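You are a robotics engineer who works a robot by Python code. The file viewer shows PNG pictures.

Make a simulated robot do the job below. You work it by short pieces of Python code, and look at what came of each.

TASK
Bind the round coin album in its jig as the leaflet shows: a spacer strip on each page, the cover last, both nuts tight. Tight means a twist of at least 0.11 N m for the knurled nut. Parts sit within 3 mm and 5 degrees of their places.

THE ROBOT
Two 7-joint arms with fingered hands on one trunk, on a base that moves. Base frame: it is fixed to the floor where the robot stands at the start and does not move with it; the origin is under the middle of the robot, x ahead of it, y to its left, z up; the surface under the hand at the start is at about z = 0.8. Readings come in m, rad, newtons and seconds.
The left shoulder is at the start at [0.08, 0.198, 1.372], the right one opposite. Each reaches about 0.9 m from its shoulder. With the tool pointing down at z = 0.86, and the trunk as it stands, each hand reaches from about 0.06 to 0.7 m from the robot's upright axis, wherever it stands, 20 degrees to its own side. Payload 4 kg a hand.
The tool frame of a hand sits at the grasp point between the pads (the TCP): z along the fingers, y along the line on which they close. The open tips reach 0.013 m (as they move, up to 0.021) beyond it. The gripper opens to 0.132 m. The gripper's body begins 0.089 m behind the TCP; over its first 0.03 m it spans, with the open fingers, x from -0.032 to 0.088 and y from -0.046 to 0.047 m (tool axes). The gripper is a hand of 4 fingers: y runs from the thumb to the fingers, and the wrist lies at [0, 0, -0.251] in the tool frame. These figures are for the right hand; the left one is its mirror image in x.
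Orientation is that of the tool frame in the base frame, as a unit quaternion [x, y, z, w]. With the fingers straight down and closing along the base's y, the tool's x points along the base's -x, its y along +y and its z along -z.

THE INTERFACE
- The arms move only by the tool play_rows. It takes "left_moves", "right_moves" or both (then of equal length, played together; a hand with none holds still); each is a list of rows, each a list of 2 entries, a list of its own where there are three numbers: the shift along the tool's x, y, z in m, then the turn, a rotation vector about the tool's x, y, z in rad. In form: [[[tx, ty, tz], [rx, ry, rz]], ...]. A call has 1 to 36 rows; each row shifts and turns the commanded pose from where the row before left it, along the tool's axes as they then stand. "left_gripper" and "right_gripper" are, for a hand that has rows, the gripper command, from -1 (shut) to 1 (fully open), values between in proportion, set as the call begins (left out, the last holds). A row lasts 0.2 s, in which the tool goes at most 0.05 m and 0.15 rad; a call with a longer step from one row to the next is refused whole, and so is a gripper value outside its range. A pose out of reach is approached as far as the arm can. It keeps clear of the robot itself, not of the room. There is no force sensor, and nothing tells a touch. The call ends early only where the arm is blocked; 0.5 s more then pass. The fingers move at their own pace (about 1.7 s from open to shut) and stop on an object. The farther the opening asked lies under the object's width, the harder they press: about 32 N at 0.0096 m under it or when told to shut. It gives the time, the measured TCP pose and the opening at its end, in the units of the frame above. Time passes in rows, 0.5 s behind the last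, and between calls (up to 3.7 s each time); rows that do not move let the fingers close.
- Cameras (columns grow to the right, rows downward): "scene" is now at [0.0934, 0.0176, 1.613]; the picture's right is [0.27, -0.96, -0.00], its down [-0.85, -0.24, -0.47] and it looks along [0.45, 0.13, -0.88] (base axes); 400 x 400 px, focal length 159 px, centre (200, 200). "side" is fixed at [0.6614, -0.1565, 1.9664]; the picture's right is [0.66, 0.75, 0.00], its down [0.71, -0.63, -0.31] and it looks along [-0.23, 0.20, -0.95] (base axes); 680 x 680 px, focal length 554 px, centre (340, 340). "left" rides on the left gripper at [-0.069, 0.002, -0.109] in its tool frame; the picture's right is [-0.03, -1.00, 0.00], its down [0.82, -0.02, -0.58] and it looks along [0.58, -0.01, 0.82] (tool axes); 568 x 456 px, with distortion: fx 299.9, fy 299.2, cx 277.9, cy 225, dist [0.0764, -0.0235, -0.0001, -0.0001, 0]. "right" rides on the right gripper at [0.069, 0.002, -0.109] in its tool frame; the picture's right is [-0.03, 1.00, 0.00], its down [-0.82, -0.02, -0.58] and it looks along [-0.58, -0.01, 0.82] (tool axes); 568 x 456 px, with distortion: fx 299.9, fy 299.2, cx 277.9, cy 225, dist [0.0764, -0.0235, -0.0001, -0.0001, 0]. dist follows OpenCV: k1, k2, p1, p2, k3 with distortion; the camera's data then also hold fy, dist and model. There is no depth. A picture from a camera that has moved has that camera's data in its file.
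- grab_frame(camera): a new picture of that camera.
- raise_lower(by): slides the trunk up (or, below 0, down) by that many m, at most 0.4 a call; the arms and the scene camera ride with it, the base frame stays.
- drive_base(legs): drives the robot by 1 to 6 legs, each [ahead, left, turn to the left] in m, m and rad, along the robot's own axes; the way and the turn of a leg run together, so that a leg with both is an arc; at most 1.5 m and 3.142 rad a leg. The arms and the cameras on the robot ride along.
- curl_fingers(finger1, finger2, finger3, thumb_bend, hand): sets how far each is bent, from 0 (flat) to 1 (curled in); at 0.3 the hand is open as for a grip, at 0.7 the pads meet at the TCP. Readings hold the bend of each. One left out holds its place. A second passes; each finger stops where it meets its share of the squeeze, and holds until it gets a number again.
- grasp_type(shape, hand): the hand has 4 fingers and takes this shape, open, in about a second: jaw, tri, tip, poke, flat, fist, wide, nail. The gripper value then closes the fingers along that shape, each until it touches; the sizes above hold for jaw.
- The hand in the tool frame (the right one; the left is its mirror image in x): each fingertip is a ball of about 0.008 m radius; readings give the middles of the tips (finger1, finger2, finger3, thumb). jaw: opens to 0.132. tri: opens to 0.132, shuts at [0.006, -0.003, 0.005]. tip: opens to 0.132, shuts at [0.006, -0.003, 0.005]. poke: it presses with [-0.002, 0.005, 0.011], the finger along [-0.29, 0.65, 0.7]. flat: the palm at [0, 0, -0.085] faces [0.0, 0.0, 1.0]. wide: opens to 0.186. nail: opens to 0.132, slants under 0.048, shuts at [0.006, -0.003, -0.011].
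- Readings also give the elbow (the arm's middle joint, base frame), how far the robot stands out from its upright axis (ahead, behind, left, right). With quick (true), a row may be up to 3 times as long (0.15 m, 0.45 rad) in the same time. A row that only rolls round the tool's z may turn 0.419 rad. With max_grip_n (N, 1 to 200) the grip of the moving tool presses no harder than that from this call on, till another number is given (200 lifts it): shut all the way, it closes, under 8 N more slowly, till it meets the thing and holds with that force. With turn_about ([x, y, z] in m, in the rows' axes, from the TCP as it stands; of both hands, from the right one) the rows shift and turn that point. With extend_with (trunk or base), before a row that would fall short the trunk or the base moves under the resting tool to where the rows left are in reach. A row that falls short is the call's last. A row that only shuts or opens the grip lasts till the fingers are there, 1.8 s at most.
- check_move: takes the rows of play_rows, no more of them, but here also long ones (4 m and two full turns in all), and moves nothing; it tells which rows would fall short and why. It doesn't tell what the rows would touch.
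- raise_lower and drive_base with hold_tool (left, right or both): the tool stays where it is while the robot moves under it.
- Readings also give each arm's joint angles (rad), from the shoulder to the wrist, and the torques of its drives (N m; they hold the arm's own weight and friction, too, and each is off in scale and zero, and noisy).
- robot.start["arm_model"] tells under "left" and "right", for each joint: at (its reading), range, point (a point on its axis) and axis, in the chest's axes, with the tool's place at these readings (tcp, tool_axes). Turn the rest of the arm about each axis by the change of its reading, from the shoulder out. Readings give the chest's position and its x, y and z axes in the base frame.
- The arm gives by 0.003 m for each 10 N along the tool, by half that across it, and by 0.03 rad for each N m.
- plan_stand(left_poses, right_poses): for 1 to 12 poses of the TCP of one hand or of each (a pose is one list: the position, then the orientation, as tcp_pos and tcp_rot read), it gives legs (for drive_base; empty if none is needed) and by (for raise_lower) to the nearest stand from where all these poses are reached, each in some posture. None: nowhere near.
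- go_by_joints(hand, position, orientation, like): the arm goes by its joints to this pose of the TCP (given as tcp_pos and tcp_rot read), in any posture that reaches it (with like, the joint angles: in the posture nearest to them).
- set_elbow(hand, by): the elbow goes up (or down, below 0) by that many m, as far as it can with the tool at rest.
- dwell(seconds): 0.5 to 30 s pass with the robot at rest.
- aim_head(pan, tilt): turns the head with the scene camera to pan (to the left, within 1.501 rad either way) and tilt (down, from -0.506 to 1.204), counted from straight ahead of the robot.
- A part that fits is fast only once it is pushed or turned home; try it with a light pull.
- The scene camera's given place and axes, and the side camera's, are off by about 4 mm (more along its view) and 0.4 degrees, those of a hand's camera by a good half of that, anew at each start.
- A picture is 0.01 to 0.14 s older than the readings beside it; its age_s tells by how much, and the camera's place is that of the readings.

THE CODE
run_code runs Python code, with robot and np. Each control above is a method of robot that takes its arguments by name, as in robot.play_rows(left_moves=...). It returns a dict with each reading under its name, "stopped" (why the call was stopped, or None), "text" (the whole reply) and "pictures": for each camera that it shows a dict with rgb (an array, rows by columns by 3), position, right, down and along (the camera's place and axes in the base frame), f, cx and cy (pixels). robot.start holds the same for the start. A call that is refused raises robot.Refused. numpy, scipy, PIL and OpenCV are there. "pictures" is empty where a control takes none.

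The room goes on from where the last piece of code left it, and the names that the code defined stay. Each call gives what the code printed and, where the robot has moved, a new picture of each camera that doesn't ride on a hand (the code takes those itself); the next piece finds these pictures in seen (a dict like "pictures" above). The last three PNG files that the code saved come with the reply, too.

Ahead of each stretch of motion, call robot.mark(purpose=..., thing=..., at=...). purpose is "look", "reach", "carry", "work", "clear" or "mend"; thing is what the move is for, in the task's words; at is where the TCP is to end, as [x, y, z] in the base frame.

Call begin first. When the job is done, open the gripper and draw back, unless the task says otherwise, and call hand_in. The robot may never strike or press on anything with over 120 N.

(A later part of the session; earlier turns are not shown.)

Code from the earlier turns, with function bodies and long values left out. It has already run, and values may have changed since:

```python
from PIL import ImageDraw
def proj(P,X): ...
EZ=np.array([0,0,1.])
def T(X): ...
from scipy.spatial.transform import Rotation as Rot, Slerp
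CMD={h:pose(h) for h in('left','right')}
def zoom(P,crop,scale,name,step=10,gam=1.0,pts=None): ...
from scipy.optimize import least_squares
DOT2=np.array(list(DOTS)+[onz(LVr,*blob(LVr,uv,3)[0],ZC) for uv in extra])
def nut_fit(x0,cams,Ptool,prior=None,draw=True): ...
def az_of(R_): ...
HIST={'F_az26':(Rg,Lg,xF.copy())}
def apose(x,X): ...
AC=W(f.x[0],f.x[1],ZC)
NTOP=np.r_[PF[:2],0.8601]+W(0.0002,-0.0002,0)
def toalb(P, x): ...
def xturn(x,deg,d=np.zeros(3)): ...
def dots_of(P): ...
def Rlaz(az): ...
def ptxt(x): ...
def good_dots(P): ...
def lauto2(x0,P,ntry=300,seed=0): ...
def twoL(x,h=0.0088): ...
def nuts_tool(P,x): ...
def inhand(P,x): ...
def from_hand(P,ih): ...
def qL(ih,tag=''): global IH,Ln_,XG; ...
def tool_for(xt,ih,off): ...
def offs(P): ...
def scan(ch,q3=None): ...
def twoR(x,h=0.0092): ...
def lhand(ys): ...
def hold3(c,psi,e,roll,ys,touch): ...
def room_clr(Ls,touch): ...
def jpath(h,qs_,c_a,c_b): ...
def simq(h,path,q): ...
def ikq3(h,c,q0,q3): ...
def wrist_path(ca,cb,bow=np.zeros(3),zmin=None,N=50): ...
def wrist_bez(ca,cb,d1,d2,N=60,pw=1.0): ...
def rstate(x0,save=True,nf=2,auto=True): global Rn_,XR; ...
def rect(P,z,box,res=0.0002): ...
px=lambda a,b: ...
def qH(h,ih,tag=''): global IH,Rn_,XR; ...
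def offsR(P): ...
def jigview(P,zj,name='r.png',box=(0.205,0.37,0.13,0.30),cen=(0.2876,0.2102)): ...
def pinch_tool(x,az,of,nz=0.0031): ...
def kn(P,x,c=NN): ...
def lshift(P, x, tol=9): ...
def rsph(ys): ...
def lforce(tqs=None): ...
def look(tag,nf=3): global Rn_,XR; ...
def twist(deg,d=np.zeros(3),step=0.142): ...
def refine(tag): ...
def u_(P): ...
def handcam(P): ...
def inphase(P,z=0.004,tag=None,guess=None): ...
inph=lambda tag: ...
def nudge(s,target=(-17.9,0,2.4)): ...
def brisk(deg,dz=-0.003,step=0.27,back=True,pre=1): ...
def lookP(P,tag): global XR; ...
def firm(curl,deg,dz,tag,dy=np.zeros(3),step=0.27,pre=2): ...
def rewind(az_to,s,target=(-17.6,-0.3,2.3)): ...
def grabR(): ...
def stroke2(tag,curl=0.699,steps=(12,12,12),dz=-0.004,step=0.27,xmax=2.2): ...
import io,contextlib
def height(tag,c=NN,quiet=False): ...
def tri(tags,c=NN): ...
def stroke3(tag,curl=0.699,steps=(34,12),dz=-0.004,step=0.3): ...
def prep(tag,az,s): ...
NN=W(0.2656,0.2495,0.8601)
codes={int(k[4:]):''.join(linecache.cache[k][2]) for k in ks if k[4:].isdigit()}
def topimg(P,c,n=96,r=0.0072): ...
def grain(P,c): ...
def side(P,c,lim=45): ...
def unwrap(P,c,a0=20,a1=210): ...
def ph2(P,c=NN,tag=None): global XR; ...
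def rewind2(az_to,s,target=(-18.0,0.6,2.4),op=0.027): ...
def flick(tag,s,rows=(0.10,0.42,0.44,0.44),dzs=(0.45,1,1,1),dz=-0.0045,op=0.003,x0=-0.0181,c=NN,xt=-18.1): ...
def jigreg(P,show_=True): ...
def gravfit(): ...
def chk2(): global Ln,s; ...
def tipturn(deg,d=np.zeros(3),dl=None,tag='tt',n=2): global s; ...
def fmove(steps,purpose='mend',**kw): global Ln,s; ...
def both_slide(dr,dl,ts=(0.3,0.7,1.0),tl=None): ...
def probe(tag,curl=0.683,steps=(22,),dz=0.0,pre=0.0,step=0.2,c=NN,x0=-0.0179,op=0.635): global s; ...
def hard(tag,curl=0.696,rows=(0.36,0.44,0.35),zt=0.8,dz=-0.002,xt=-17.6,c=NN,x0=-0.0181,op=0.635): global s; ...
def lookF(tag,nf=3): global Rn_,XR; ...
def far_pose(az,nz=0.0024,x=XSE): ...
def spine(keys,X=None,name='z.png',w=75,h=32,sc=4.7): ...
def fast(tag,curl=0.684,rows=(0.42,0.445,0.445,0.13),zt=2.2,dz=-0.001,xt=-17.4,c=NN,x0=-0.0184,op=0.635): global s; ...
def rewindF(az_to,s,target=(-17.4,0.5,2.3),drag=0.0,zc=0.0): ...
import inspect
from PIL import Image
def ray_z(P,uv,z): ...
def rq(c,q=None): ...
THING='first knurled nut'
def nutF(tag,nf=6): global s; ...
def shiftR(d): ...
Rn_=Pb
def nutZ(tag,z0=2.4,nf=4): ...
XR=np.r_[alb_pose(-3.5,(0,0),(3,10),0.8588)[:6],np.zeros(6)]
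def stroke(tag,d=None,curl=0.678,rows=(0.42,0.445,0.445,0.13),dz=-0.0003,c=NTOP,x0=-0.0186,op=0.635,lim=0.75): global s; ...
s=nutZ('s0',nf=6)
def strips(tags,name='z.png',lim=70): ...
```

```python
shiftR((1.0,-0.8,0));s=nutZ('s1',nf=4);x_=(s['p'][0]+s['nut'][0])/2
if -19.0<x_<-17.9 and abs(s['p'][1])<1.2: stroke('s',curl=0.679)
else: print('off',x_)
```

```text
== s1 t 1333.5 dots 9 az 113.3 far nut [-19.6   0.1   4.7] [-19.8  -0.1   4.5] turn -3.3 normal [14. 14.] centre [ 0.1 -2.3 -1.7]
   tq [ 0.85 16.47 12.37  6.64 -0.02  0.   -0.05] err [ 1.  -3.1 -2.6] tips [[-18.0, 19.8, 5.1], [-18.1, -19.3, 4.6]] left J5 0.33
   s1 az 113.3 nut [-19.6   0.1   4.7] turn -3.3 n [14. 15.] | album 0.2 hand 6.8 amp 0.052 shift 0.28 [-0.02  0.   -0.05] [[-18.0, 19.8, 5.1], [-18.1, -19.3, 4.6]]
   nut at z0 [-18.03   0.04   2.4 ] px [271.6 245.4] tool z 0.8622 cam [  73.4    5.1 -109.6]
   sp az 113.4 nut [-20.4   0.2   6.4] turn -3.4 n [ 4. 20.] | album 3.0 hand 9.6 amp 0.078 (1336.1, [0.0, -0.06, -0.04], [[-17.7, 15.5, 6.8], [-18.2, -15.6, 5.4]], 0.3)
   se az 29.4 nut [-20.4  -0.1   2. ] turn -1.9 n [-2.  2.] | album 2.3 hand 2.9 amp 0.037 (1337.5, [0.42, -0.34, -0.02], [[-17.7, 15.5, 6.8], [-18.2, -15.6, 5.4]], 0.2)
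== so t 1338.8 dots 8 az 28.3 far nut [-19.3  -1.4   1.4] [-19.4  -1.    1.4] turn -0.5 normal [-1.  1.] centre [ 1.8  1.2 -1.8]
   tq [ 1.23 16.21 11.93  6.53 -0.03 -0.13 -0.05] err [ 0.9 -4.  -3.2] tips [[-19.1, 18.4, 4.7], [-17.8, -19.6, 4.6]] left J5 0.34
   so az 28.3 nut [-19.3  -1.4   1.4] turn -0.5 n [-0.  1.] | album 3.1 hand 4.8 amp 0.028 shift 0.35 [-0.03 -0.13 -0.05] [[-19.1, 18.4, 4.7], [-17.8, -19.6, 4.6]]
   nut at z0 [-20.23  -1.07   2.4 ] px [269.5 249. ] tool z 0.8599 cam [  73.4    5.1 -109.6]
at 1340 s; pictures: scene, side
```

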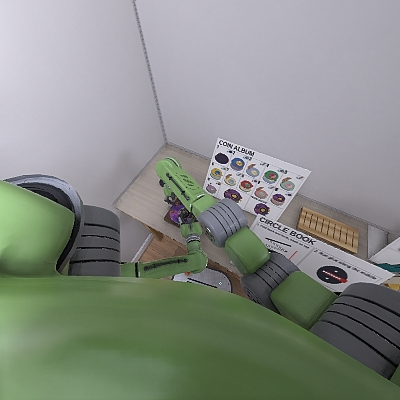

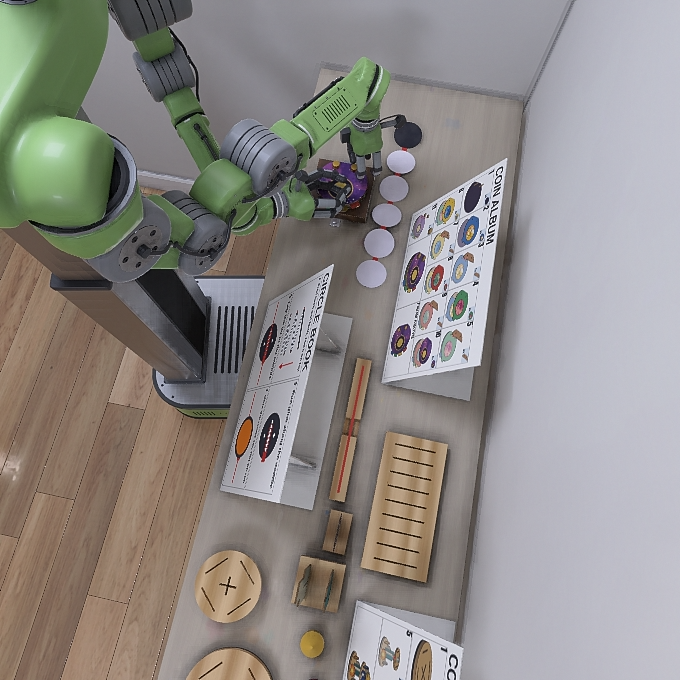

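```python
s['nut']=np.array([-19.4,-1.1,1.6]);rewindF(113,s,target=(-19.0,0.6,2.0));s=nutZ('t0',nf=6)
zoom(Rn_,(200,180,340,300),8,'r.png',pts=proj(Rn_,apose(XR,DOT2)),gam=0.8)
```

```text
== t0 t 1343.1 dots 9 az 112.7 far nut [-20.2  -0.8   5.2] [-20.2  -0.8   5.2] turn -0.5 normal [17. 19.] centre [-0.2 -4.  -4.2]
   tq [ 1.65 16.32 12.31  6.74  0.08 -0.04 -0.01] err [ 1.4 -3.3 -3.5] tips [[-19.1, 18.4, 4.7], [-17.7, -19.1, 4.4]] left J5 0.27
   t0 az 112.7 nut [-20.2  -0.8   5.3] turn -0.5 n [17. 19.] | album 1.2 hand 8.5 amp 0.039 shift 0.10 [ 0.08 -0.04 -0.01] [[-19.1, 18.4, 4.7], [-17.7, -19.1, 4.4]]
   nut at z0 [-17.98  -0.7    2.4 ] px [270.  245.4] tool z 0.8600 cam [  73.4    5.1 -109.6]
at 1344 s; pictures: scene, side, r.png
```

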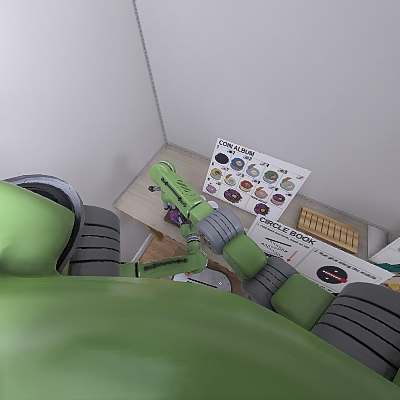

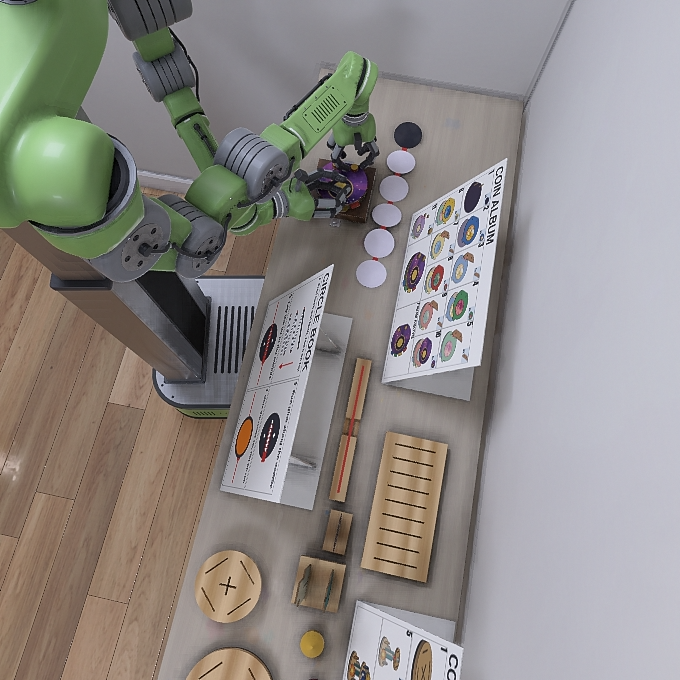

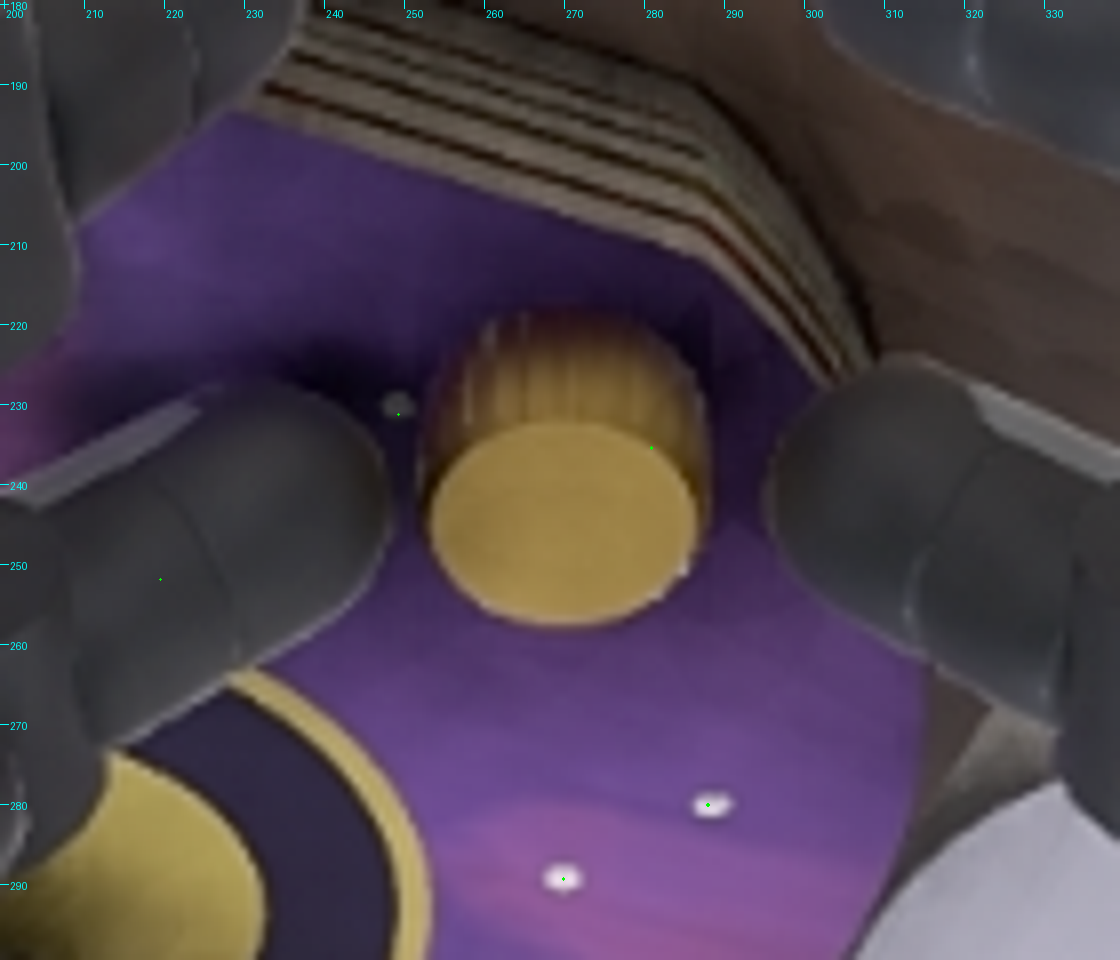

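```python
def cleanfit(P,x0,show=True):
    # P: picture with its own tool pose; dots that are white on purple only
    D=dots_of(P);rgb=P['rgb'].astype(float);ok=[]
    for d in D:
        u,v=np.round(d).astype(int)
        if not(6<u<561 and 6<v<449): continue
        ring=np.array([rgb[v+dv,u+du] for du,dv in((4,0),(-4,0),(0,3),(0,-3),(3,3),(-3,3),(3,-3),(-3,-3))]);pur=((ring[:,2]>ring[:,1]*1.25)&(ring[:,0]>ring[:,1]*1.05)).sum()
        if pur>=7 and rgb[v,u,1]>1.5*np.median(ring[:,1]): ok.append(d)
    D=np.array(ok);x=np.r_[x0[:6],np.zeros(6)]
    for tol in (4,2,1.0):
        uv=proj(P,apose(x,DOT2));dd=np.linalg.norm(uv[:,None]-D[None],axis=2);o={i:D[dd[i].argmin()] for i in range(len(uv)) if dd[i].min()<tol}
        def fun(y):
            n=Rot.from_rotvec(y[:3]).apply(EZ);return np.r_[((proj(P,apose(y,DOT2[list(o)]))-np.array(list(o.values())))/0.25).ravel(),(T(n)[:2]-[0.002,0.005])/0.005]
        f=least_squares(fun,x[:6],x_scale=0.001,loss='soft_l1');x[:6]=f.x
    if show: print('dots',len(o),'of',len(D),'rms %.2f'%(0.25*np.sqrt(np.mean(f.fun[:-2]**2))),'nuts',nuts_tool(P,x),end=' ');ptxt(x)
    return x
for t in ('q_','r0','r1','r3','rp','ro','s0','s1','sp','so','t0'):
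    print(t,end=' ');cleanfit(HIST[t][0],np.zeros(12))
x=cleanfit(Rn_,XR)
```

```text
q_ dots 6 of 8 rms 0.09 nuts [[-0.0, -41.3, 2.5], [-15.5, -0.5, 3.0]] centre [0.2876 0.2101 0.8488] normal [2. 2.] turn -0.1
r0 dots 7 of 8 rms 0.15 nuts [[0.4, -39.4, 6.7], [-16.1, 1.0, 7.2]] centre [0.2876 0.2099 0.8486] normal [1. 3.] turn -0.0
r1 dots 8 of 11 rms 0.16 nuts [[-2.4, -39.6, 1.7], [-19.2, 0.7, 2.2]] centre [0.2875 0.2102 0.8488] normal [1. 1.] turn -0.0
r3 dots 7 of 9 rms 0.19 nuts [[-0.9, -39.6, 2.1], [-18.3, 0.4, 2.9]] centre [0.2872 0.211  0.8496] normal [-3. -3.] turn 0.1
rp dots 8 of 11 rms 0.15 nuts [[1.7, -40.8, 2.4], [-14.9, -0.4, 3.1]] centre [0.2875 0.2103 0.8491] normal [7. 1.] turn 0.0
ro dots 7 of 7 rms 0.21 nuts [[-53.2, -22.4, 1.3], [-16.2, 0.8, 1.7]] centre [0.2876 0.2102 0.8489] normal [0. 1.] turn -0.0
s0 dots 7 of 9 rms 0.14 nuts [[0.3, -41.2, 2.2], [-16.5, -0.9, 2.8]] centre [0.2876 0.2101 0.8487] normal [0. 2.] turn 0.0
s1 dots 6 of 7 rms 0.18 nuts [[-1.8, -40.2, 3.0], [-18.7, 0.0, 3.9]] centre [0.2872 0.2109 0.8495] normal [-3. -1.] turn 0.2
sp dots 6 of 8 rms 0.18 nuts [[-1.0, -40.3, 3.3], [-17.8, 0.0, 3.8]] centre [0.2865 0.2123 0.8512] normal [ 1. -7.] turn 0.4
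so dots 7 of 7 rms 0.17 nuts [[-58.0, -21.8, 1.1], [-19.4, -1.4, 1.6]] centre [0.2875 0.2102 0.8488] normal [1. 2.] turn -0.0
t0 dots 7 of 10 rms 0.20 nuts [[-1.9, -41.0, 2.7], [-18.5, -0.6, 3.6]] centre [0.287  0.2119 0.8502] normal [-5. -5.] turn -0.1
dots 7 of 10 rms 0.15 nuts [[-1.4, -41.1, 2.4], [-17.9, -0.8, 2.9]] centre [0.2867 0.2084 0.8461] normal [1. 7.] turn -0.5
at 1344 s; pictures: none, as the robot has not moved
```

```python
XR=x.copy()
def rfit(x0,P):
    global _rf0
    x,n=_rf0(x0,P)
    try: x=cleanfit(P,x,show=False)
    except Exception: pass
    return x,n
if '_rf0' not in globals():
    src=codes and None
print('_rf0' in globals())
```

```text
False
at 1344 s; pictures: none, as the robot has not moved
```

```python
def rfit0(x0,P):
    D=dots_of(P);x=np.r_[x0[:6],np.zeros(6)];uv=proj(P,apose(x,DOT2));bs=(-1,None)
    for th in np.arange(-6,6.1,1.5):
        y=xturn(x,th);uv=proj(P,apose(y,DOT2));ok=(uv[:,0]>0)&(uv[:,0]<568)&(uv[:,1]>0)&(uv[:,1]<456)
        dl=(D[None]-uv[ok][:,None]).reshape(-1,2);dl=dl[np.abs(dl).max(1)<22]
        for d in dl:
            s=np.exp(-(np.linalg.norm(dl-d,axis=1)/3)**2).sum()
            if s>bs[0]: bs=(s,y,d)
    _,x,d=bs;sh=d;c0=apose(x0,AC)
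    for tol in (5,3,1.5):
        uv=proj(P,apose(x,DOT2))+sh;sh=0;dd=np.linalg.norm(uv[:,None]-D[None],axis=2);o={i:D[dd[i].argmin()] for i in range(len(uv)) if dd[i].min()<tol}
        def fun(y):
            n=Rot.from_rotvec(y[:3]).apply(EZ)
            return np.r_[((proj(P,apose(y,DOT2[list(o)]))-np.array(list(o.values())))/0.35).ravel(),n[:2]/0.025,(apose(y,AC)-c0)/0.004]
        f=least_squares(fun,x[:6],x_scale=0.001,loss='soft_l1');x[:6]=f.x
    return x,len(o)
def rfit(x0,P):
    x,n=rfit0(x0,P)
    try: x=cleanfit(P,x,show=False)
    except Exception: pass
    return x,n
s=nutZ('t1',nf=4)
if -19.2<s['nut'][0]<-17.7: stroke('t',curl=0.684,rows=(0.42,0.445,0.33,0.13),dz=-0.0008)
zoom(Rn_,(60,0,500,380),3,'r.png',pts=proj(Rn_,apose(XR,DOT2)),gam=0.8)
```

```text
== t1 t 1343.1 dots 10 az 112.7 far nut [-18.   -0.8   2.9] [-18.2  -0.7   2.7] turn -0.5 normal [1. 7.] centre [-0.8 -1.8 -2.7]
   tq [ 1.65 16.32 12.31  6.74  0.08 -0.04 -0.01] err [ 1.4 -3.3 -3.5] tips [[-19.1, 18.4, 4.7], [-17.7, -19.1, 4.4]] left J5 0.27
   t1 az 112.7 nut [-18.   -0.8   2.9] turn -0.5 n [1. 7.] | album 0.9 hand 8.2 amp 0.039 shift 0.32 [ 0.08 -0.04 -0.01] [[-19.1, 18.4, 4.7], [-17.7, -19.1, 4.4]]
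   nut at z0 [-18.03  -0.72   2.4 ] px [270.  245.5] tool z 0.8600 cam [  73.4    5.1 -109.6]
   tp az 112.9 nut [-18.5  -0.4   4.5] turn -0.7 n [-0.  8.] | album 2.6 hand 9.7 amp 0.057 (1350.5, [-0.06, -0.01, -0.08], [[-18.0, 13.4, 5.5], [-18.4, -14.7, 6.1]], 0.3)
   te az 36.3 nut [-16.8   0.1   3.7] turn -0.2 n [-3.  4.] | album 7.5 hand 1.3 amp 0.026 (1352.0, [0.49, -0.07, 0.01], [[-18.0, 13.4, 5.5], [-18.4, -14.5, 5.8]], 0.32)
== to t 1353.6 dots 8 az 36.5 far nut [-17.2  -0.    1.6] [-17.3   0.4   1.5] turn -0.2 normal [-1.  3.] centre [ 1.4  0.6 -1. ]
   tq [ 1.35 15.05 11.75  6.27 -0.14 -0.11 -0.06] err [ 0.9 -4.2 -1.8] tips [[-18.0, 19.3, 5.0], [-18.0, -18.5, 5.4]] left J5 0.28
   to az 36.5 nut [-17.2  -0.    1.6] turn -0.2 n [-1.  3.] | album 8.8 hand 2.3 amp 0.027 shift 0.49 [-0.14 -0.11 -0.06] [[-18.0, 19.3, 5.0], [-18.0, -18.5, 5.4]]
   nut at z0 [-18.04   0.4    2.4 ] px [272.3 245.4] tool z 0.8609 cam [  73.4    5.1 -109.6]
at 1355 s; pictures: scene, side, r.png
```

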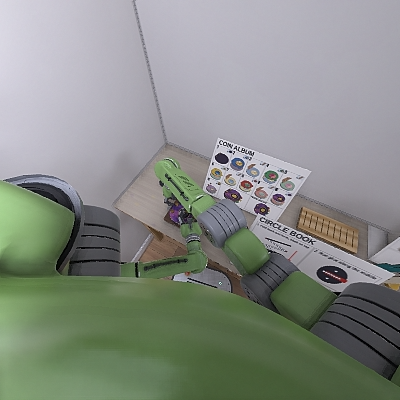

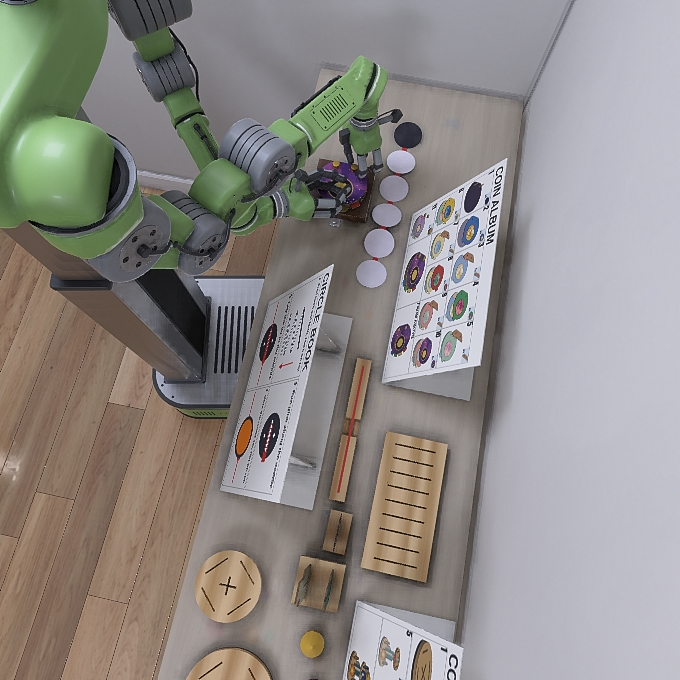

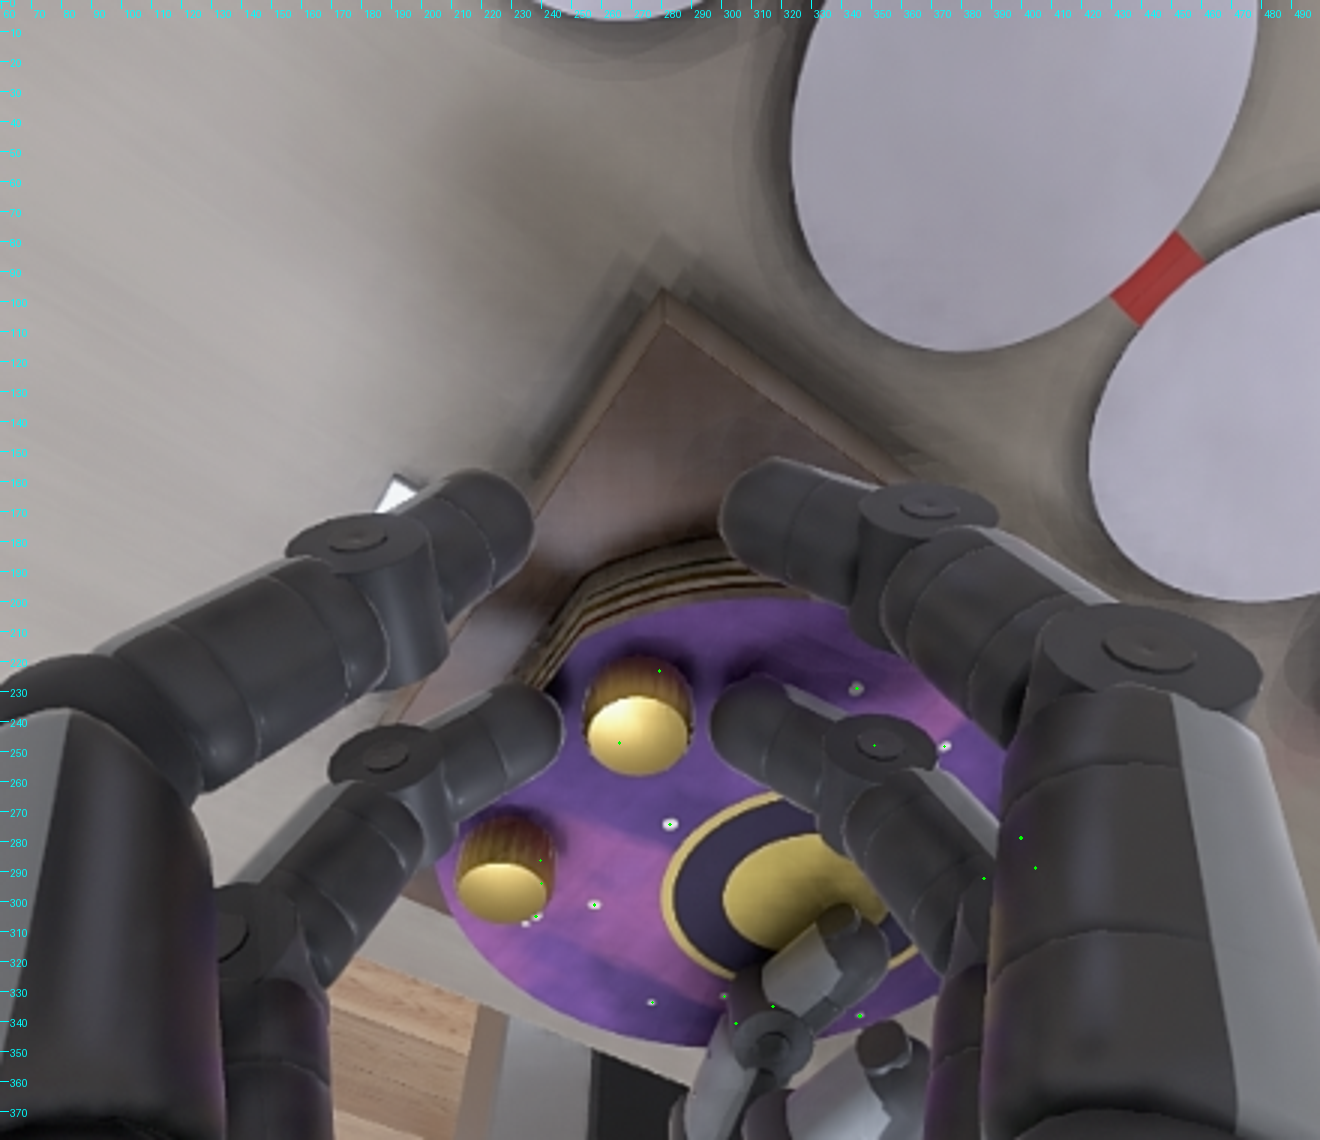

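```python
def heights(tag):
    Pg=HIST[tag][0]
    x=cleanfit(Pg,np.zeros(12),show=False);Pg2=toalb(Pg,x);out=[]
    for c in (NTOP,NN):
        with contextlib.redirect_stdout(io.StringIO()): y=nut_fit(np.r_[c,0,0],[Pg2],Pg2,draw=False)
        u=y[:3]-Pg2['position'];h=np.r_[u[:2],0];h/=np.linalg.norm(h);t=((c-y[:3])@h)/(u@h);p=y[:3]+t*u;out+=[round(1000*(p[2]-AC[2]),2),round(1000*(p-c)@np.cross(EZ,h),2)]
    print('%5s az %.0f'%(tag,az_of(Pg2['toolR'])),'far z,lat',out[:2],'near z,lat',out[2:])
for t in ('k_h','k_','ko','l_','lo','m_','mo','n_','no','o_','oo','q_','r0','r1','ro','s0','s1','so','t0','t1','to'):
    try: heights(t)
    except Exception as e: print(t,repr(e)[:80])
zoom(Rn_,(195,205,305,315),10,'r.png',gam=0.7)
```

```text
k_h az 109 far z,lat [np.float64(12.37), np.float64(0.3)] near z,lat [np.float64(11.3), np.float64(0.0)]
   k_ az 110 far z,lat [np.float64(12.22), np.float64(0.17)] near z,lat [np.float64(11.61), np.float64(0.89)]
   ko az 66 far z,lat [np.float64(11.62), np.float64(0.24)] near z,lat [np.float64(11.3), np.float64(0.0)]
   l_ az 110 far z,lat [np.float64(11.97), np.float64(0.28)] near z,lat [np.float64(11.35), np.float64(0.96)]
   lo az 116 far z,lat [np.float64(11.88), np.float64(0.3)] near z,lat [np.float64(12.05), np.float64(0.22)]
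   m_ az 115 far z,lat [np.float64(11.9), np.float64(0.35)] near z,lat [np.float64(12.98), np.float64(0.82)]
   mo az 35 far z,lat [np.float64(11.23), np.float64(0.17)] near z,lat [np.float64(11.27), np.float64(0.52)]
   n_ az 111 far z,lat [np.float64(11.96), np.float64(0.45)] near z,lat [np.float64(11.61), np.float64(0.72)]
   no az 30 far z,lat [np.float64(11.4), np.float64(0.1)] near z,lat [np.float64(11.44), np.float64(0.47)]
   o_ az 114 far z,lat [np.float64(11.88), np.float64(0.28)] near z,lat [np.float64(11.17), np.float64(0.71)]
   oo az 31 far z,lat [np.float64(11.37), np.float64(0.39)] near z,lat [np.float64(11.39), np.float64(0.71)]
   q_ az 111 far z,lat [np.float64(12.09), np.float64(0.15)] near z,lat [np.float64(9.21), np.float64(2.4)]
   r0 az 113 far z,lat [np.float64(11.96), np.float64(0.08)] near z,lat [np.float64(11.38), np.float64(0.03)]
   r1 az 113 far z,lat [np.float64(11.94), np.float64(0.05)] near z,lat [np.float64(11.63), np.float64(0.62)]
   ro az 33 far z,lat [np.float64(11.58), np.float64(0.35)] near z,lat [np.float64(11.39), np.float64(0.58)]
   s0 az 113 far z,lat [np.float64(11.93), np.float64(0.01)] near z,lat [np.float64(10.62), np.float64(1.92)]
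   s1 az 113 far z,lat [np.float64(12.01), np.float64(-0.02)] near z,lat [np.float64(11.76), np.float64(-0.16)]
   so az 28 far z,lat [np.float64(11.47), np.float64(0.37)] near z,lat [np.float64(11.36), np.float64(0.57)]
   t0 az 113 far z,lat [np.float64(11.93), np.float64(-0.11)] near z,lat [np.float64(11.61), np.float64(-0.16)]
   t1 az 113 far z,lat [np.float64(11.92), np.float64(0.06)] near z,lat [np.float64(11.87), np.float64(-0.0)]
   to az 36 far z,lat [np.float64(11.54), np.float64(0.48)] near z,lat [np.float64(11.4), np.float64(0.41)]
at 1355 s; pictures: r.png
```

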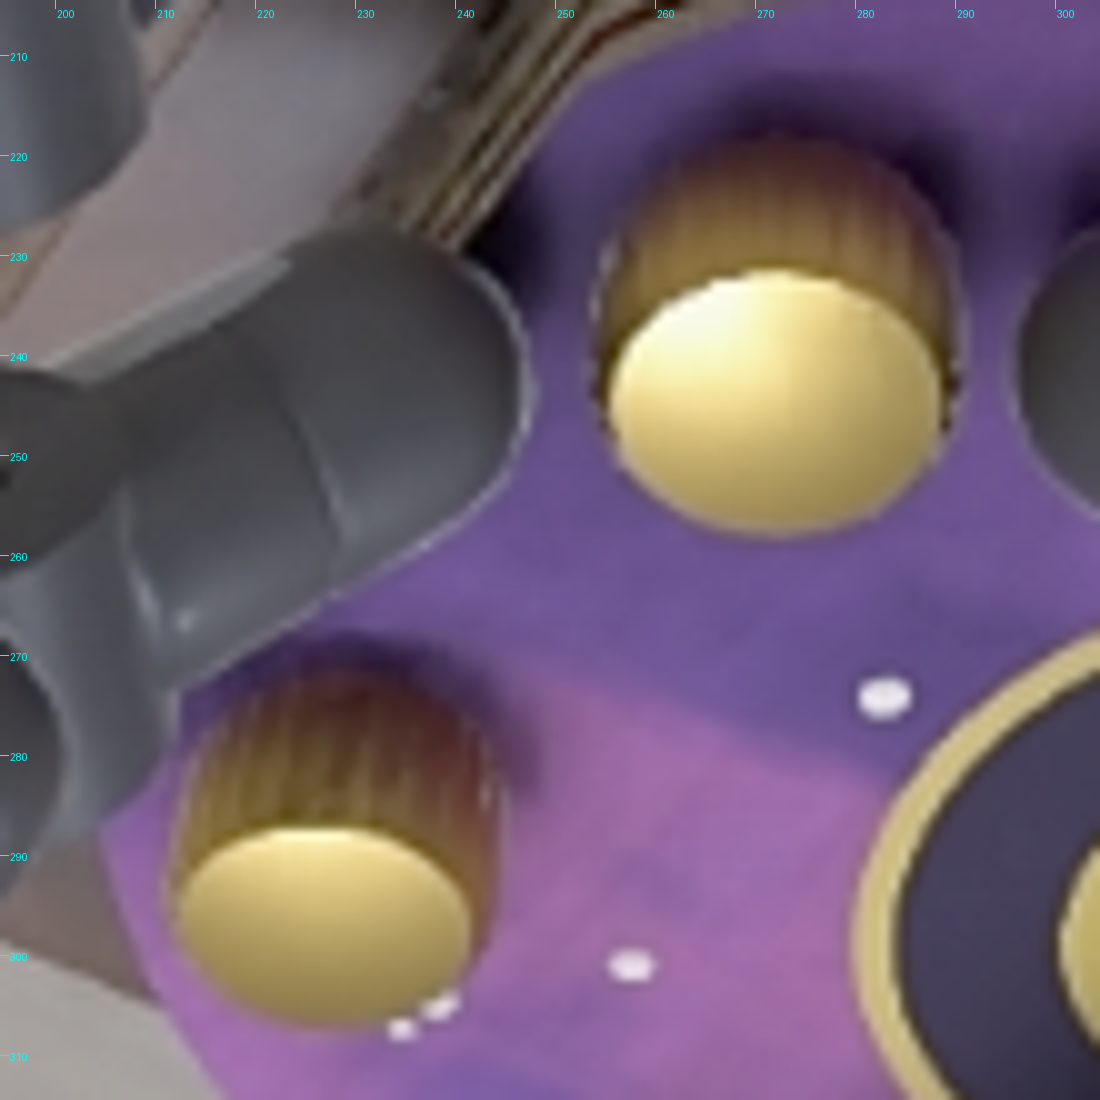

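```python
def centreF(tag,xt=-18.4,zt=2.8,tol=0.55):
    global s
    s=nutZ(tag,nf=5)
    for k in range(2):
        e=s['nut']-np.array([xt,-0.2,zt])
        if abs(e[0])<tol and abs(e[1])<1.0 and abs(e[2])<1.0: return True
        shiftR(e*np.array([0.6,0.7,0.7]));s=nutZ(tag+str(k),nf=5)
    e=s['nut']-np.array([xt,-0.2,zt]);return abs(e[0])<tol+0.15 and abs(e[1])<1.2 and abs(e[2])<1.3
rewindF(113,s,target=(-19.2,0.8,2.0))
if centreF('u_'): stroke('u',curl=0.684,dz=-0.0008)
```

```text
== u_ t 1358.0 dots 10 az 113.5 far nut [-19.3  -0.7   3. ] [-19.6  -0.6   2.8] turn -0.4 normal [1. 6.] centre [ 0.3 -0.4 -1.2]
   tq [ 0.53 15.32 12.53  6.3   0.1  -0.17  0.03] err [ 1.5 -2.9 -2.5] tips [[-18.0, 20.0, 4.9], [-18.5, -19.9, 4.9]] left J5 0.15
   u_ az 113.5 nut [-19.3  -0.7   3. ] turn -0.4 n [1. 6.] | album 4.9 hand 11.4 amp 0.052 shift 0.38 [ 0.1  -0.17  0.03] [[-18.0, 20.0, 4.9], [-18.5, -19.9, 4.9]]
   nut at z0 [-19.31  -0.6    2.4 ] px [270.3 247.5] tool z 0.8616 cam [  73.4    5.1 -109.6]
== u_0 t 1360.4 dots 10 az 113.5 far nut [-18.7  -0.4   2.2] [-19.   -0.4   2. ] turn -0.4 normal [2. 6.] centre [ 0.6 -0.9 -2.8]
   tq [ 1.66 14.85 12.22  6.57 -0.09 -0.15 -0.08] err [ 2.  -3.8 -3.4] tips [[-18.0, 20.0, 4.9], [-18.5, -19.9, 4.9]] left J5 0.24
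  u_0 az 113.5 nut [-18.7  -0.4   2.2] turn -0.4 n [2. 6.] | album 4.8 hand 11.3 amp 0.047 shift 0.37 [-0.09 -0.15 -0.08] [[-18.0, 20.0, 4.9], [-18.5, -19.9, 4.9]]
   nut at z0 [-19.32  -0.43   2.4 ] px [270.7 247.5] tool z 0.8593 cam [  73.4    5.1 -109.6]
side load at the pinch; no twist
   up az 117.1 nut [-22.6   1.4   3.1] turn -4.0 n [4. 6.] | album 8.7 hand 11.6 amp 0.057 (1363.4, [-0.44, -1.03, 0.04], [[-19.0, 15.2, 5.8], [-17.7, -13.2, 6.3]], 0.04)
   ue az 117.7 nut [-23.6   1.8   3.5] turn -4.6 n [13.  8.] | album 7.6 hand 9.9 amp 0.085 (1363.4, [-0.44, -1.03, 0.04], [[-19.0, 15.2, 5.8], [-17.7, -13.2, 6.3]], 0.04)
== uo t 1365.2 dots 8 az 116.2 far nut [-20.1   1.2   2. ] [-20.3   1.3   1.7] turn -3.1 normal [1. 7.] centre [-0.3  1.  -0.7]
   tq [ 0.69 15.59 11.7   6.58  0.25  0.26 -0.04] err [ 0.9 -3.5 -3.2] tips [[-18.1, 18.7, 5.0], [-18.9, -20.2, 5.1]] left J5 0.46
   uo az 116.2 nut [-20.1   1.2   2. ] turn -3.1 n [1. 7.] | album 5.4 hand 9.2 amp 0.068 shift 0.38 [ 0.25  0.26 -0.04] [[-18.1, 18.7, 5.0], [-18.9, -20.2, 5.1]]
   nut at z0 [-20.9    1.25   2.4 ] px [274.3 250. ] tool z 0.8611 cam [  73.4    5.1 -109.6]
at 1367 s; pictures: scene, side
```

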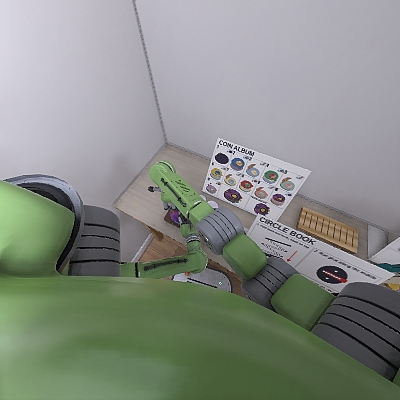

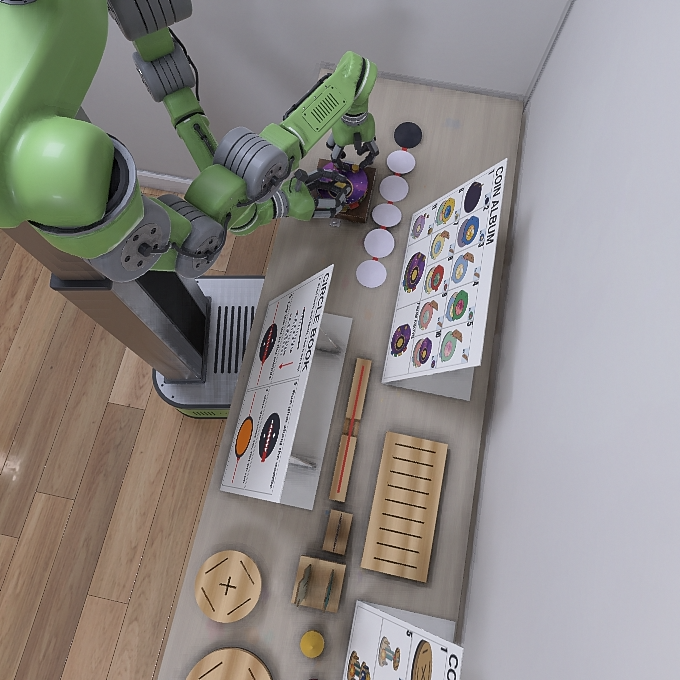

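```python
def centreF(tag,xt=-18.05,zt=2.8,tol=0.4,first=True,g=0.65):
    global s
    if first: s=nutZ(tag,nf=5)
    err=lambda:np.array([0.5*(s['p'][0]+s['nut'][0]+0.3*(zt-2.4))-xt,s['nut'][1]+0.2,s['nut'][2]-zt])
    for k in range(3):
        e=err();print('   off',np.round(e,2))
        if abs(e[0])<tol and abs(e[1])<1.0 and abs(e[2])<0.9: return True
        shiftR(e*np.array([g,0.7,0.8]));s=nutZ(tag+str(k),nf=5)
    e=err();print('   off',np.round(e,2));return abs(e[0])<tol+0.1 and abs(e[1])<1.2 and abs(e[2])<1.2
robot.mark(purpose='reach',thing=THING,at=[float(v) for v in CMD['right'][0]])
if centreF('v_',first=False): stroke('v',curl=0.684,dz=-0.0008)
```

```text
off [-2.44  1.46 -0.93]
== v_0 t 1367.4 dots 8 az 116.3 far nut [-18.5   0.3   3.1] [-18.9   0.4   2.8] turn -3.2 normal [1. 8.] centre [-0.7  0.4 -2. ]
   tq [ 1.26 16.11 12.2   6.95  0.04 -0.03 -0.05] err [ 2.  -3.2 -3. ] tips [[-18.1, 18.7, 5.0], [-18.9, -20.2, 5.1]] left J5 0.39
  v_0 az 116.3 nut [-18.5   0.3   3.1] turn -3.2 n [1. 8.] | album 5.3 hand 9.0 amp 0.063 shift 0.45 [ 0.04 -0.03 -0.05] [[-18.1, 18.7, 5.0], [-18.9, -20.2, 5.1]]
   nut at z0 [-18.51   0.42   2.4 ] px [272.4 246.2] tool z 0.8609 cam [  73.4    5.1 -109.6]
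   off [-0.49  0.55  0.15]
== v_1 t 1369.6 dots 8 az 116.3 far nut [-18.2   0.4   2.8] [-18.6   0.4   2.6] turn -3.2 normal [2. 9.] centre [-0.7  0.4 -2.1]
   tq [ 1.6  15.09 12.1   6.68 -0.01 -0.17 -0.02] err [ 1.4 -2.7 -3.1] tips [[-18.1, 18.7, 5.0], [-18.9, -20.2, 5.1]] left J5 0.44
  v_1 az 116.3 nut [-18.2   0.4   2.8] turn -3.2 n [2. 9.] | album 5.5 hand 9.2 amp 0.066 shift 0.43 [-0.01 -0.17 -0.02] [[-18.1, 18.7, 5.0], [-18.9, -20.2, 5.1]]
   nut at z0 [-18.44   0.44   2.4 ] px [272.4 246.1] tool z 0.8605 cam [  73.4    5.1 -109.6]
   off [-0.31  0.59 -0.1 ]
side load at the pinch; no twist
   vp az 116.7 nut [-19.6   0.4   3.5] turn -3.6 n [5. 5.] | album 9.1 hand 12.4 amp 0.091 (1372.6, [-0.32, -0.76, -0.01], [[-18.3, 14.9, 5.9], [-18.1, -14.0, 5.4]], 0.17)
   ve az 116.7 nut [-19.6   0.4   3.4] turn -3.6 n [5. 6.] | album 9.1 hand 12.4 amp 0.091 (1372.6, [-0.32, -0.76, -0.01], [[-18.3, 14.9, 5.9], [-18.1, -14.0, 5.4]], 0.17)
== vo t 1374.2 dots 8 az 116.2 far nut [-18.1   0.4   2.6] [-18.5   0.4   2.4] turn -3.1 normal [1. 8.] centre [ 1.3 -0.5 -2.3]
   tq [ 1.15 15.75 11.97  6.42  0.03 -0.06  0.  ] err [ 0.9 -3.2 -2.4] tips [[-17.3, 18.6, 5.1], [-18.1, -19.6, 5.8]] left J5 0.19
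   vo az 116.2 nut [-18.1   0.4   2.6] turn -3.1 n [1. 8.] | album 9.2 hand 13.0 amp 0.057 shift 0.43 [ 0.03 -0.06  0.  ] [[-17.3, 18.6, 5.1], [-18.1, -19.6, 5.8]]
   nut at z0 [-18.5    0.44   2.4 ] px [272.4 246.2] tool z 0.8601 cam [  73.4    5.1 -109.6]
at 1376 s; pictures: scene, side
```

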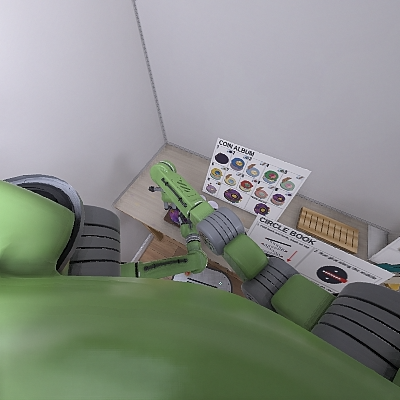

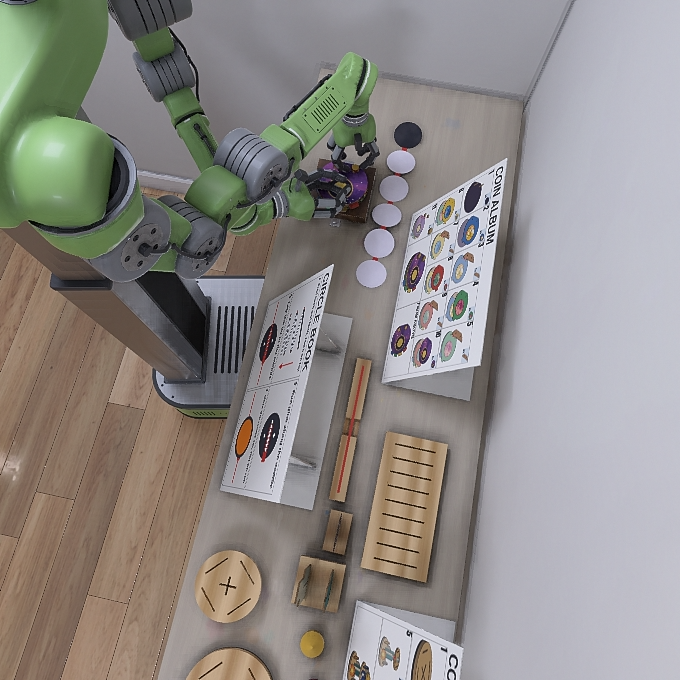

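```python
out=[]
for t,(Pg,_,c) in HIST.items():
    try:
        c=np.array(c[:3]);which='N' if np.linalg.norm((c-NN)[:2])<0.01 else 'F';a_,v,w=side(Pg,c,55);cc=(w*v*np.exp(-1j*np.radians(24*a_))).sum()/w.sum();ph=-np.degrees(np.angle(cc))/24%15
        nut=1000*(c-Pg['toolp'])@Pg['toolR']
        out.append('%s %s az%.1f ph%.1f h%.1f a%.0f x%.1f z%.1f'%(t,which,az_of(Pg['toolR']),ph,(ph-az_of(Pg['toolR']))%15,2000*abs(cc),nut[0],nut[2]))
    except Exception as e: out.append(str(t)+' err')
print(len(out));print('\n'.join(out[-150:]))
```

```text
269
t8r N az101.7 ph6.9 h10.2 a59 x-18.4 z2.8
o8 N az101.8 ph5.1 h8.2 a40 x-16.9 z1.8
o8r N az101.8 ph5.3 h8.4 a40 x-16.9 z1.8
p9 N az101.6 ph2.4 h5.8 a49 x-16.3 z5.0
p9r N az101.6 ph5.9 h9.3 a55 x-16.2 z5.1
t9 N az77.7 ph9.6 h7.0 a58 x-19.0 z3.3
t9r N az77.7 ph11.2 h8.5 a59 x-19.0 z3.3
o9 N az77.6 ph10.8 h8.2 a35 x-17.5 z2.4
o9r N az77.6 ph12.3 h9.6 a36 x-17.5 z2.3
a_ N az151.9 ph11.6 h9.7 a25 x-16.8 z1.8
a_r N az151.9 ph11.1 h9.2 a25 x-16.9 z1.7
ap N az152.1 ph5.4 h3.3 a31 x-18.7 z7.4
apr N az152.1 ph5.3 h3.2 a32 x-18.9 z7.3
a0 N az127.2 ph0.2 h8.1 a48 x-24.5 z3.2
a0r N az127.2 ph4.9 h12.7 a50 x-24.6 z3.1
ao N az127.1 ph14.2 h7.1 a33 x-18.9 z2.6
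aor N az127.1 ph3.4 h11.2 a33 x-19.0 z2.5
b_ N az108.2 ph0.6 h12.4 a30 x-17.3 z2.0
b_r N az108.2 ph5.6 h2.4 a36 x-17.2 z2.1
bp N az108.3 ph0.1 h11.7 a37 x-17.0 z4.8
bpr N az108.3 ph4.5 h1.2 a44 x-16.9 z4.9
b0 N az96.4 ph12.6 h6.1 a52 x-16.6 z2.1
b0r N az96.4 ph0.8 h9.4 a57 x-16.5 z2.2
b1 N az84.0 ph13.1 h4.1 a53 x-16.7 z2.8
b1r N az84.0 ph3.8 h9.8 a64 x-16.6 z3.0
b2 N az72.2 ph3.5 h6.3 a59 x-16.7 z3.1
b2r N az72.2 ph7.2 h10.0 a63 x-16.4 z3.4
bo N az70.2 ph4.4 h9.2 a39 x-18.8 z2.1
bor N az70.2 ph6.9 h11.7 a41 x-18.7 z2.2
c_ N az112.2 ph8.6 h1.4 a40 x-16.5 z2.1
c_r N az112.2 ph6.9 h14.7 a36 x-16.7 z2.0
cp N az112.5 ph11.5 h4.0 a53 x-17.5 z7.5
cpr N az112.5 ph9.6 h2.1 a51 x-17.7 z7.3
c0 N az77.4 ph5.6 h3.2 a26 x-24.3 z3.0
c0r N az77.4 ph5.6 h3.1 a26 x-24.6 z2.8
co N az76.1 ph4.7 h3.6 a47 x-18.5 z2.3
cor N az76.1 ph4.5 h3.4 a49 x-18.7 z2.2
z0 N az76.0 ph4.5 h3.5 a42 x-17.9 z2.8
z0r N az76.0 ph4.4 h3.4 a44 x-18.2 z2.6
d_ N az105.9 ph6.7 h5.8 a49 x-17.8 z1.8
d_r N az105.9 ph4.8 h3.9 a46 x-18.0 z1.7
dp N az105.9 ph4.8 h3.9 a37 x-21.7 z8.3
dpr N az105.9 ph3.5 h2.6 a36 x-21.9 z8.1
d0 N az95.1 ph8.5 h3.4 a31 x-24.2 z2.2
d0r N az95.1 ph8.7 h3.6 a30 x-24.4 z2.0
do N az94.8 ph10.4 h5.6 a54 x-17.5 z2.1
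dor N az94.8 ph9.2 h4.4 a51 x-17.7 z2.0
e_ N az153.0 ph10.0 h7.0 a32 x-17.7 z2.0
e_r N az153.0 ph7.0 h4.0 a30 x-17.8 z1.9
ep N az153.3 ph7.1 h3.8 a29 x-17.2 z3.3
epr N az153.3 ph3.9 h0.6 a28 x-17.3 z3.2
e0 N az115.7 ph8.5 h12.8 a33 x-16.0 z3.3
e0r N az115.7 ph9.5 h13.8 a34 x-16.0 z3.3
e1 N az93.9 ph9.0 h5.2 a55 x-16.6 z3.1
e1r N az93.9 ph6.4 h2.5 a51 x-16.7 z2.9
e2 N az71.6 ph0.0 h3.4 a58 x-12.4 z2.3
e2r N az71.6 ph12.5 h0.9 a53 x-12.4 z2.2
eo N az73.7 ph14.2 h0.4 a38 x-14.3 z2.3
eor N az73.7 ph14.3 h0.5 a38 x-14.2 z2.4
f_ N az153.9 ph13.6 h9.8 a29 x-16.2 z2.0
f_r N az153.9 ph12.7 h8.9 a28 x-16.0 z2.1
fp N az154.1 ph10.2 h6.1 a37 x-18.0 z4.5
fpr N az154.1 ph7.7 h3.7 a36 x-18.0 z4.5
f0 N az116.1 ph1.6 h5.4 a32 x-16.3 z3.0
f0r N az116.1 ph12.5 h1.4 a34 x-16.4 z2.9
f1 N az94.1 ph10.6 h6.6 a48 x-17.5 z2.8
f1r N az94.1 ph8.3 h4.3 a47 x-17.5 z2.8
f2 N az77.5 ph4.3 h1.7 a37 x-17.5 z3.4
f2r N az77.5 ph4.8 h2.2 a39 x-17.6 z3.3
fo N az77.6 ph4.7 h2.1 a40 x-17.3 z2.4
for N az77.6 ph4.7 h2.1 a42 x-17.5 z2.3
g_ N az107.6 ph5.1 h2.5 a37 x-17.4 z2.1
gp N az107.5 ph6.0 h3.5 a42 x-15.1 z3.6
g0 N az104.1 ph5.8 h6.7 a47 x-14.6 z2.8
g1 N az100.0 ph10.3 h0.3 a43 x-21.3 z4.1
g2 N az95.0 ph2.0 h12.0 a54 x-23.6 z2.9
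go N az93.8 ph15.0 h11.2 a35 x-20.2 z1.8
h_ N az150.1 ph14.3 h14.1 a25 x-17.6 z2.7
hp N az71.2 ph14.1 h3.0 a62 x-17.7 z0.9
ho N az71.2 ph12.9 h1.7 a53 x-16.8 z3.9
hm N az62.9 ph8.7 h5.8 a18 x-10.1 z1.3
tt0 N az71.8 ph0.9 h4.1 a97 x-15.3 z6.6
tt1 N az66.3 ph1.9 h10.5 a92 x-15.5 z6.7
tt2 N az58.5 ph2.2 h3.7 a78 x-15.4 z6.2
i_h N az105.3 ph12.0 h11.7 a38 x-16.6 z19.9
i_hF F az105.3 ph4.4 h4.2 a152 x-27.8 z20.3
i_ N az105.4 ph12.2 h11.8 a46 x-17.9 z1.8
ip N az105.0 ph13.2 h13.2 a47 x-20.6 z3.4
i0 N az81.8 ph12.7 h6.0 a65 x-20.1 z3.5
io N az81.4 ph13.6 h7.2 a52 x-18.7 z2.2
j_ N az139.8 ph10.8 h5.9 a35 x-17.4 z2.8
je N az71.7 ph6.3 h9.6 a16 x-26.7 z2.9
jo N az70.5 ph12.4 h1.9 a53 x-21.3 z1.4
k_h F az109.4 ph7.7 h3.3 a19 x-16.3 z18.5
k_hN N az109.4 ph6.3 h1.9 a7 x-1.6 z18.3
k_ F az109.8 ph6.8 h1.9 a49 x-18.2 z2.1
kp F az109.9 ph14.9 h10.0 a59 x-17.6 z3.3
k0 F az88.3 ph11.9 h13.6 a44 x-17.9 z4.3
k1 F az65.8 ph5.5 h14.7 a35 x-16.9 z3.6
ko F az65.7 ph3.7 h13.1 a35 x-17.0 z2.0
l_ F az110.0 ph2.4 h12.3 a50 x-17.2 z2.5
le F az113.8 ph9.2 h0.4 a95 x-25.9 z4.5
lo F az115.6 ph10.4 h14.7 a45 x-20.9 z2.9
m_ F az114.9 ph10.2 h0.3 a30 x-15.8 z1.8
me F az36.0 ph0.0 h9.1 a29 x-12.7 z2.2
mo F az35.1 ph1.0 h10.9 a25 x-16.9 z2.5
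moN N az35.1 ph1.3 h11.2 a55 x-53.0 z1.7
n_ F az111.0 ph13.6 h7.7 a39 x-18.1 z5.7
n_2 F az110.5 ph11.6 h6.1 a48 x-16.7 z4.8
np F az110.5 ph14.8 h9.3 a39 x-16.3 z3.8
ne F az29.7 ph3.2 h3.6 a34 x-12.9 z3.0
no F az30.3 ph7.7 h7.3 a25 x-16.4 z2.4
o_ F az113.8 ph5.5 h11.7 a47 x-18.7 z2.3
op F az113.6 ph14.4 h5.8 a57 x-15.9 z2.5
oe F az32.9 ph8.6 h5.8 a34 x-13.1 z3.2
oo F az30.5 ph5.7 h5.2 a27 x-19.3 z1.1
p_ F az112.3 ph3.7 h11.4 a45 x-19.2 z6.6
q_ F az111.1 ph5.1 h14.0 a41 x-15.8 z2.5
qp F az115.9 ph14.2 h3.3 a89 x-25.7 z2.8
qe F az29.9 ph3.9 h4.0 a17 x-9.9 z7.3
qo F az35.2 ph8.2 h3.0 a4 x-18.7 z0.1
q2 F az24.6 ph10.9 h1.3 a3 x-26.8 z0.8
q3 F az28.0 ph9.3 h11.3 a28 x-72.9 z-2.9
q3n N az28.0 ph14.4 h1.4 a11 x-111.6 z-3.2
r0 F az112.6 ph5.9 h13.2 a61 x-16.1 z6.6
r1 F az113.0 ph6.4 h13.5 a45 x-19.4 z1.9
r2 F az115.6 ph5.7 h10.1 a75 x-21.3 z4.8
r3 F az114.1 ph6.1 h12.0 a49 x-19.5 z3.8
rp F az112.8 ph3.5 h10.7 a61 x-15.5 z2.9
re F az32.1 ph3.0 h0.9 a38 x-15.7 z2.1
ro F az32.6 ph2.5 h14.9 a28 x-16.4 z1.7
s0 F az113.1 ph14.9 h6.8 a56 x-16.7 z2.4
s1 F az113.3 ph0.2 h6.8 a52 x-19.8 z4.5
sp F az113.4 ph3.0 h9.6 a78 x-20.5 z6.3
se F az29.4 ph2.3 h2.9 a37 x-20.5 z2.0
so F az28.3 ph3.1 h4.8 a28 x-19.4 z1.4
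t0 F az112.7 ph1.2 h8.5 a39 x-20.3 z5.2
tp F az112.9 ph2.6 h9.7 a57 x-18.8 z4.3
te F az36.3 ph7.5 h1.3 a26 x-17.0 z3.6
to F az36.5 ph8.8 h2.3 a27 x-17.3 z1.5
u_ F az113.5 ph4.9 h11.4 a52 x-19.6 z2.8
u_0 F az113.5 ph4.8 h11.3 a47 x-19.0 z2.0
up F az117.1 ph8.7 h11.6 a57 x-23.0 z2.8
ue F az117.7 ph7.6 h9.9 a85 x-23.9 z3.3
uo F az116.2 ph5.4 h9.2 a68 x-20.3 z1.7
v_0 F az116.3 ph5.3 h9.0 a63 x-18.9 z2.8
v_1 F az116.3 ph5.5 h9.2 a66 x-18.6 z2.6
vp F az116.7 ph9.1 h12.4 a91 x-20.1 z3.1
ve F az116.7 ph9.1 h12.4 a91 x-20.1 z3.0
vo F az116.2 ph9.2 h13.0 a57 x-18.5 z2.4
at 1376 s; pictures: none, as the robot has not moved
```

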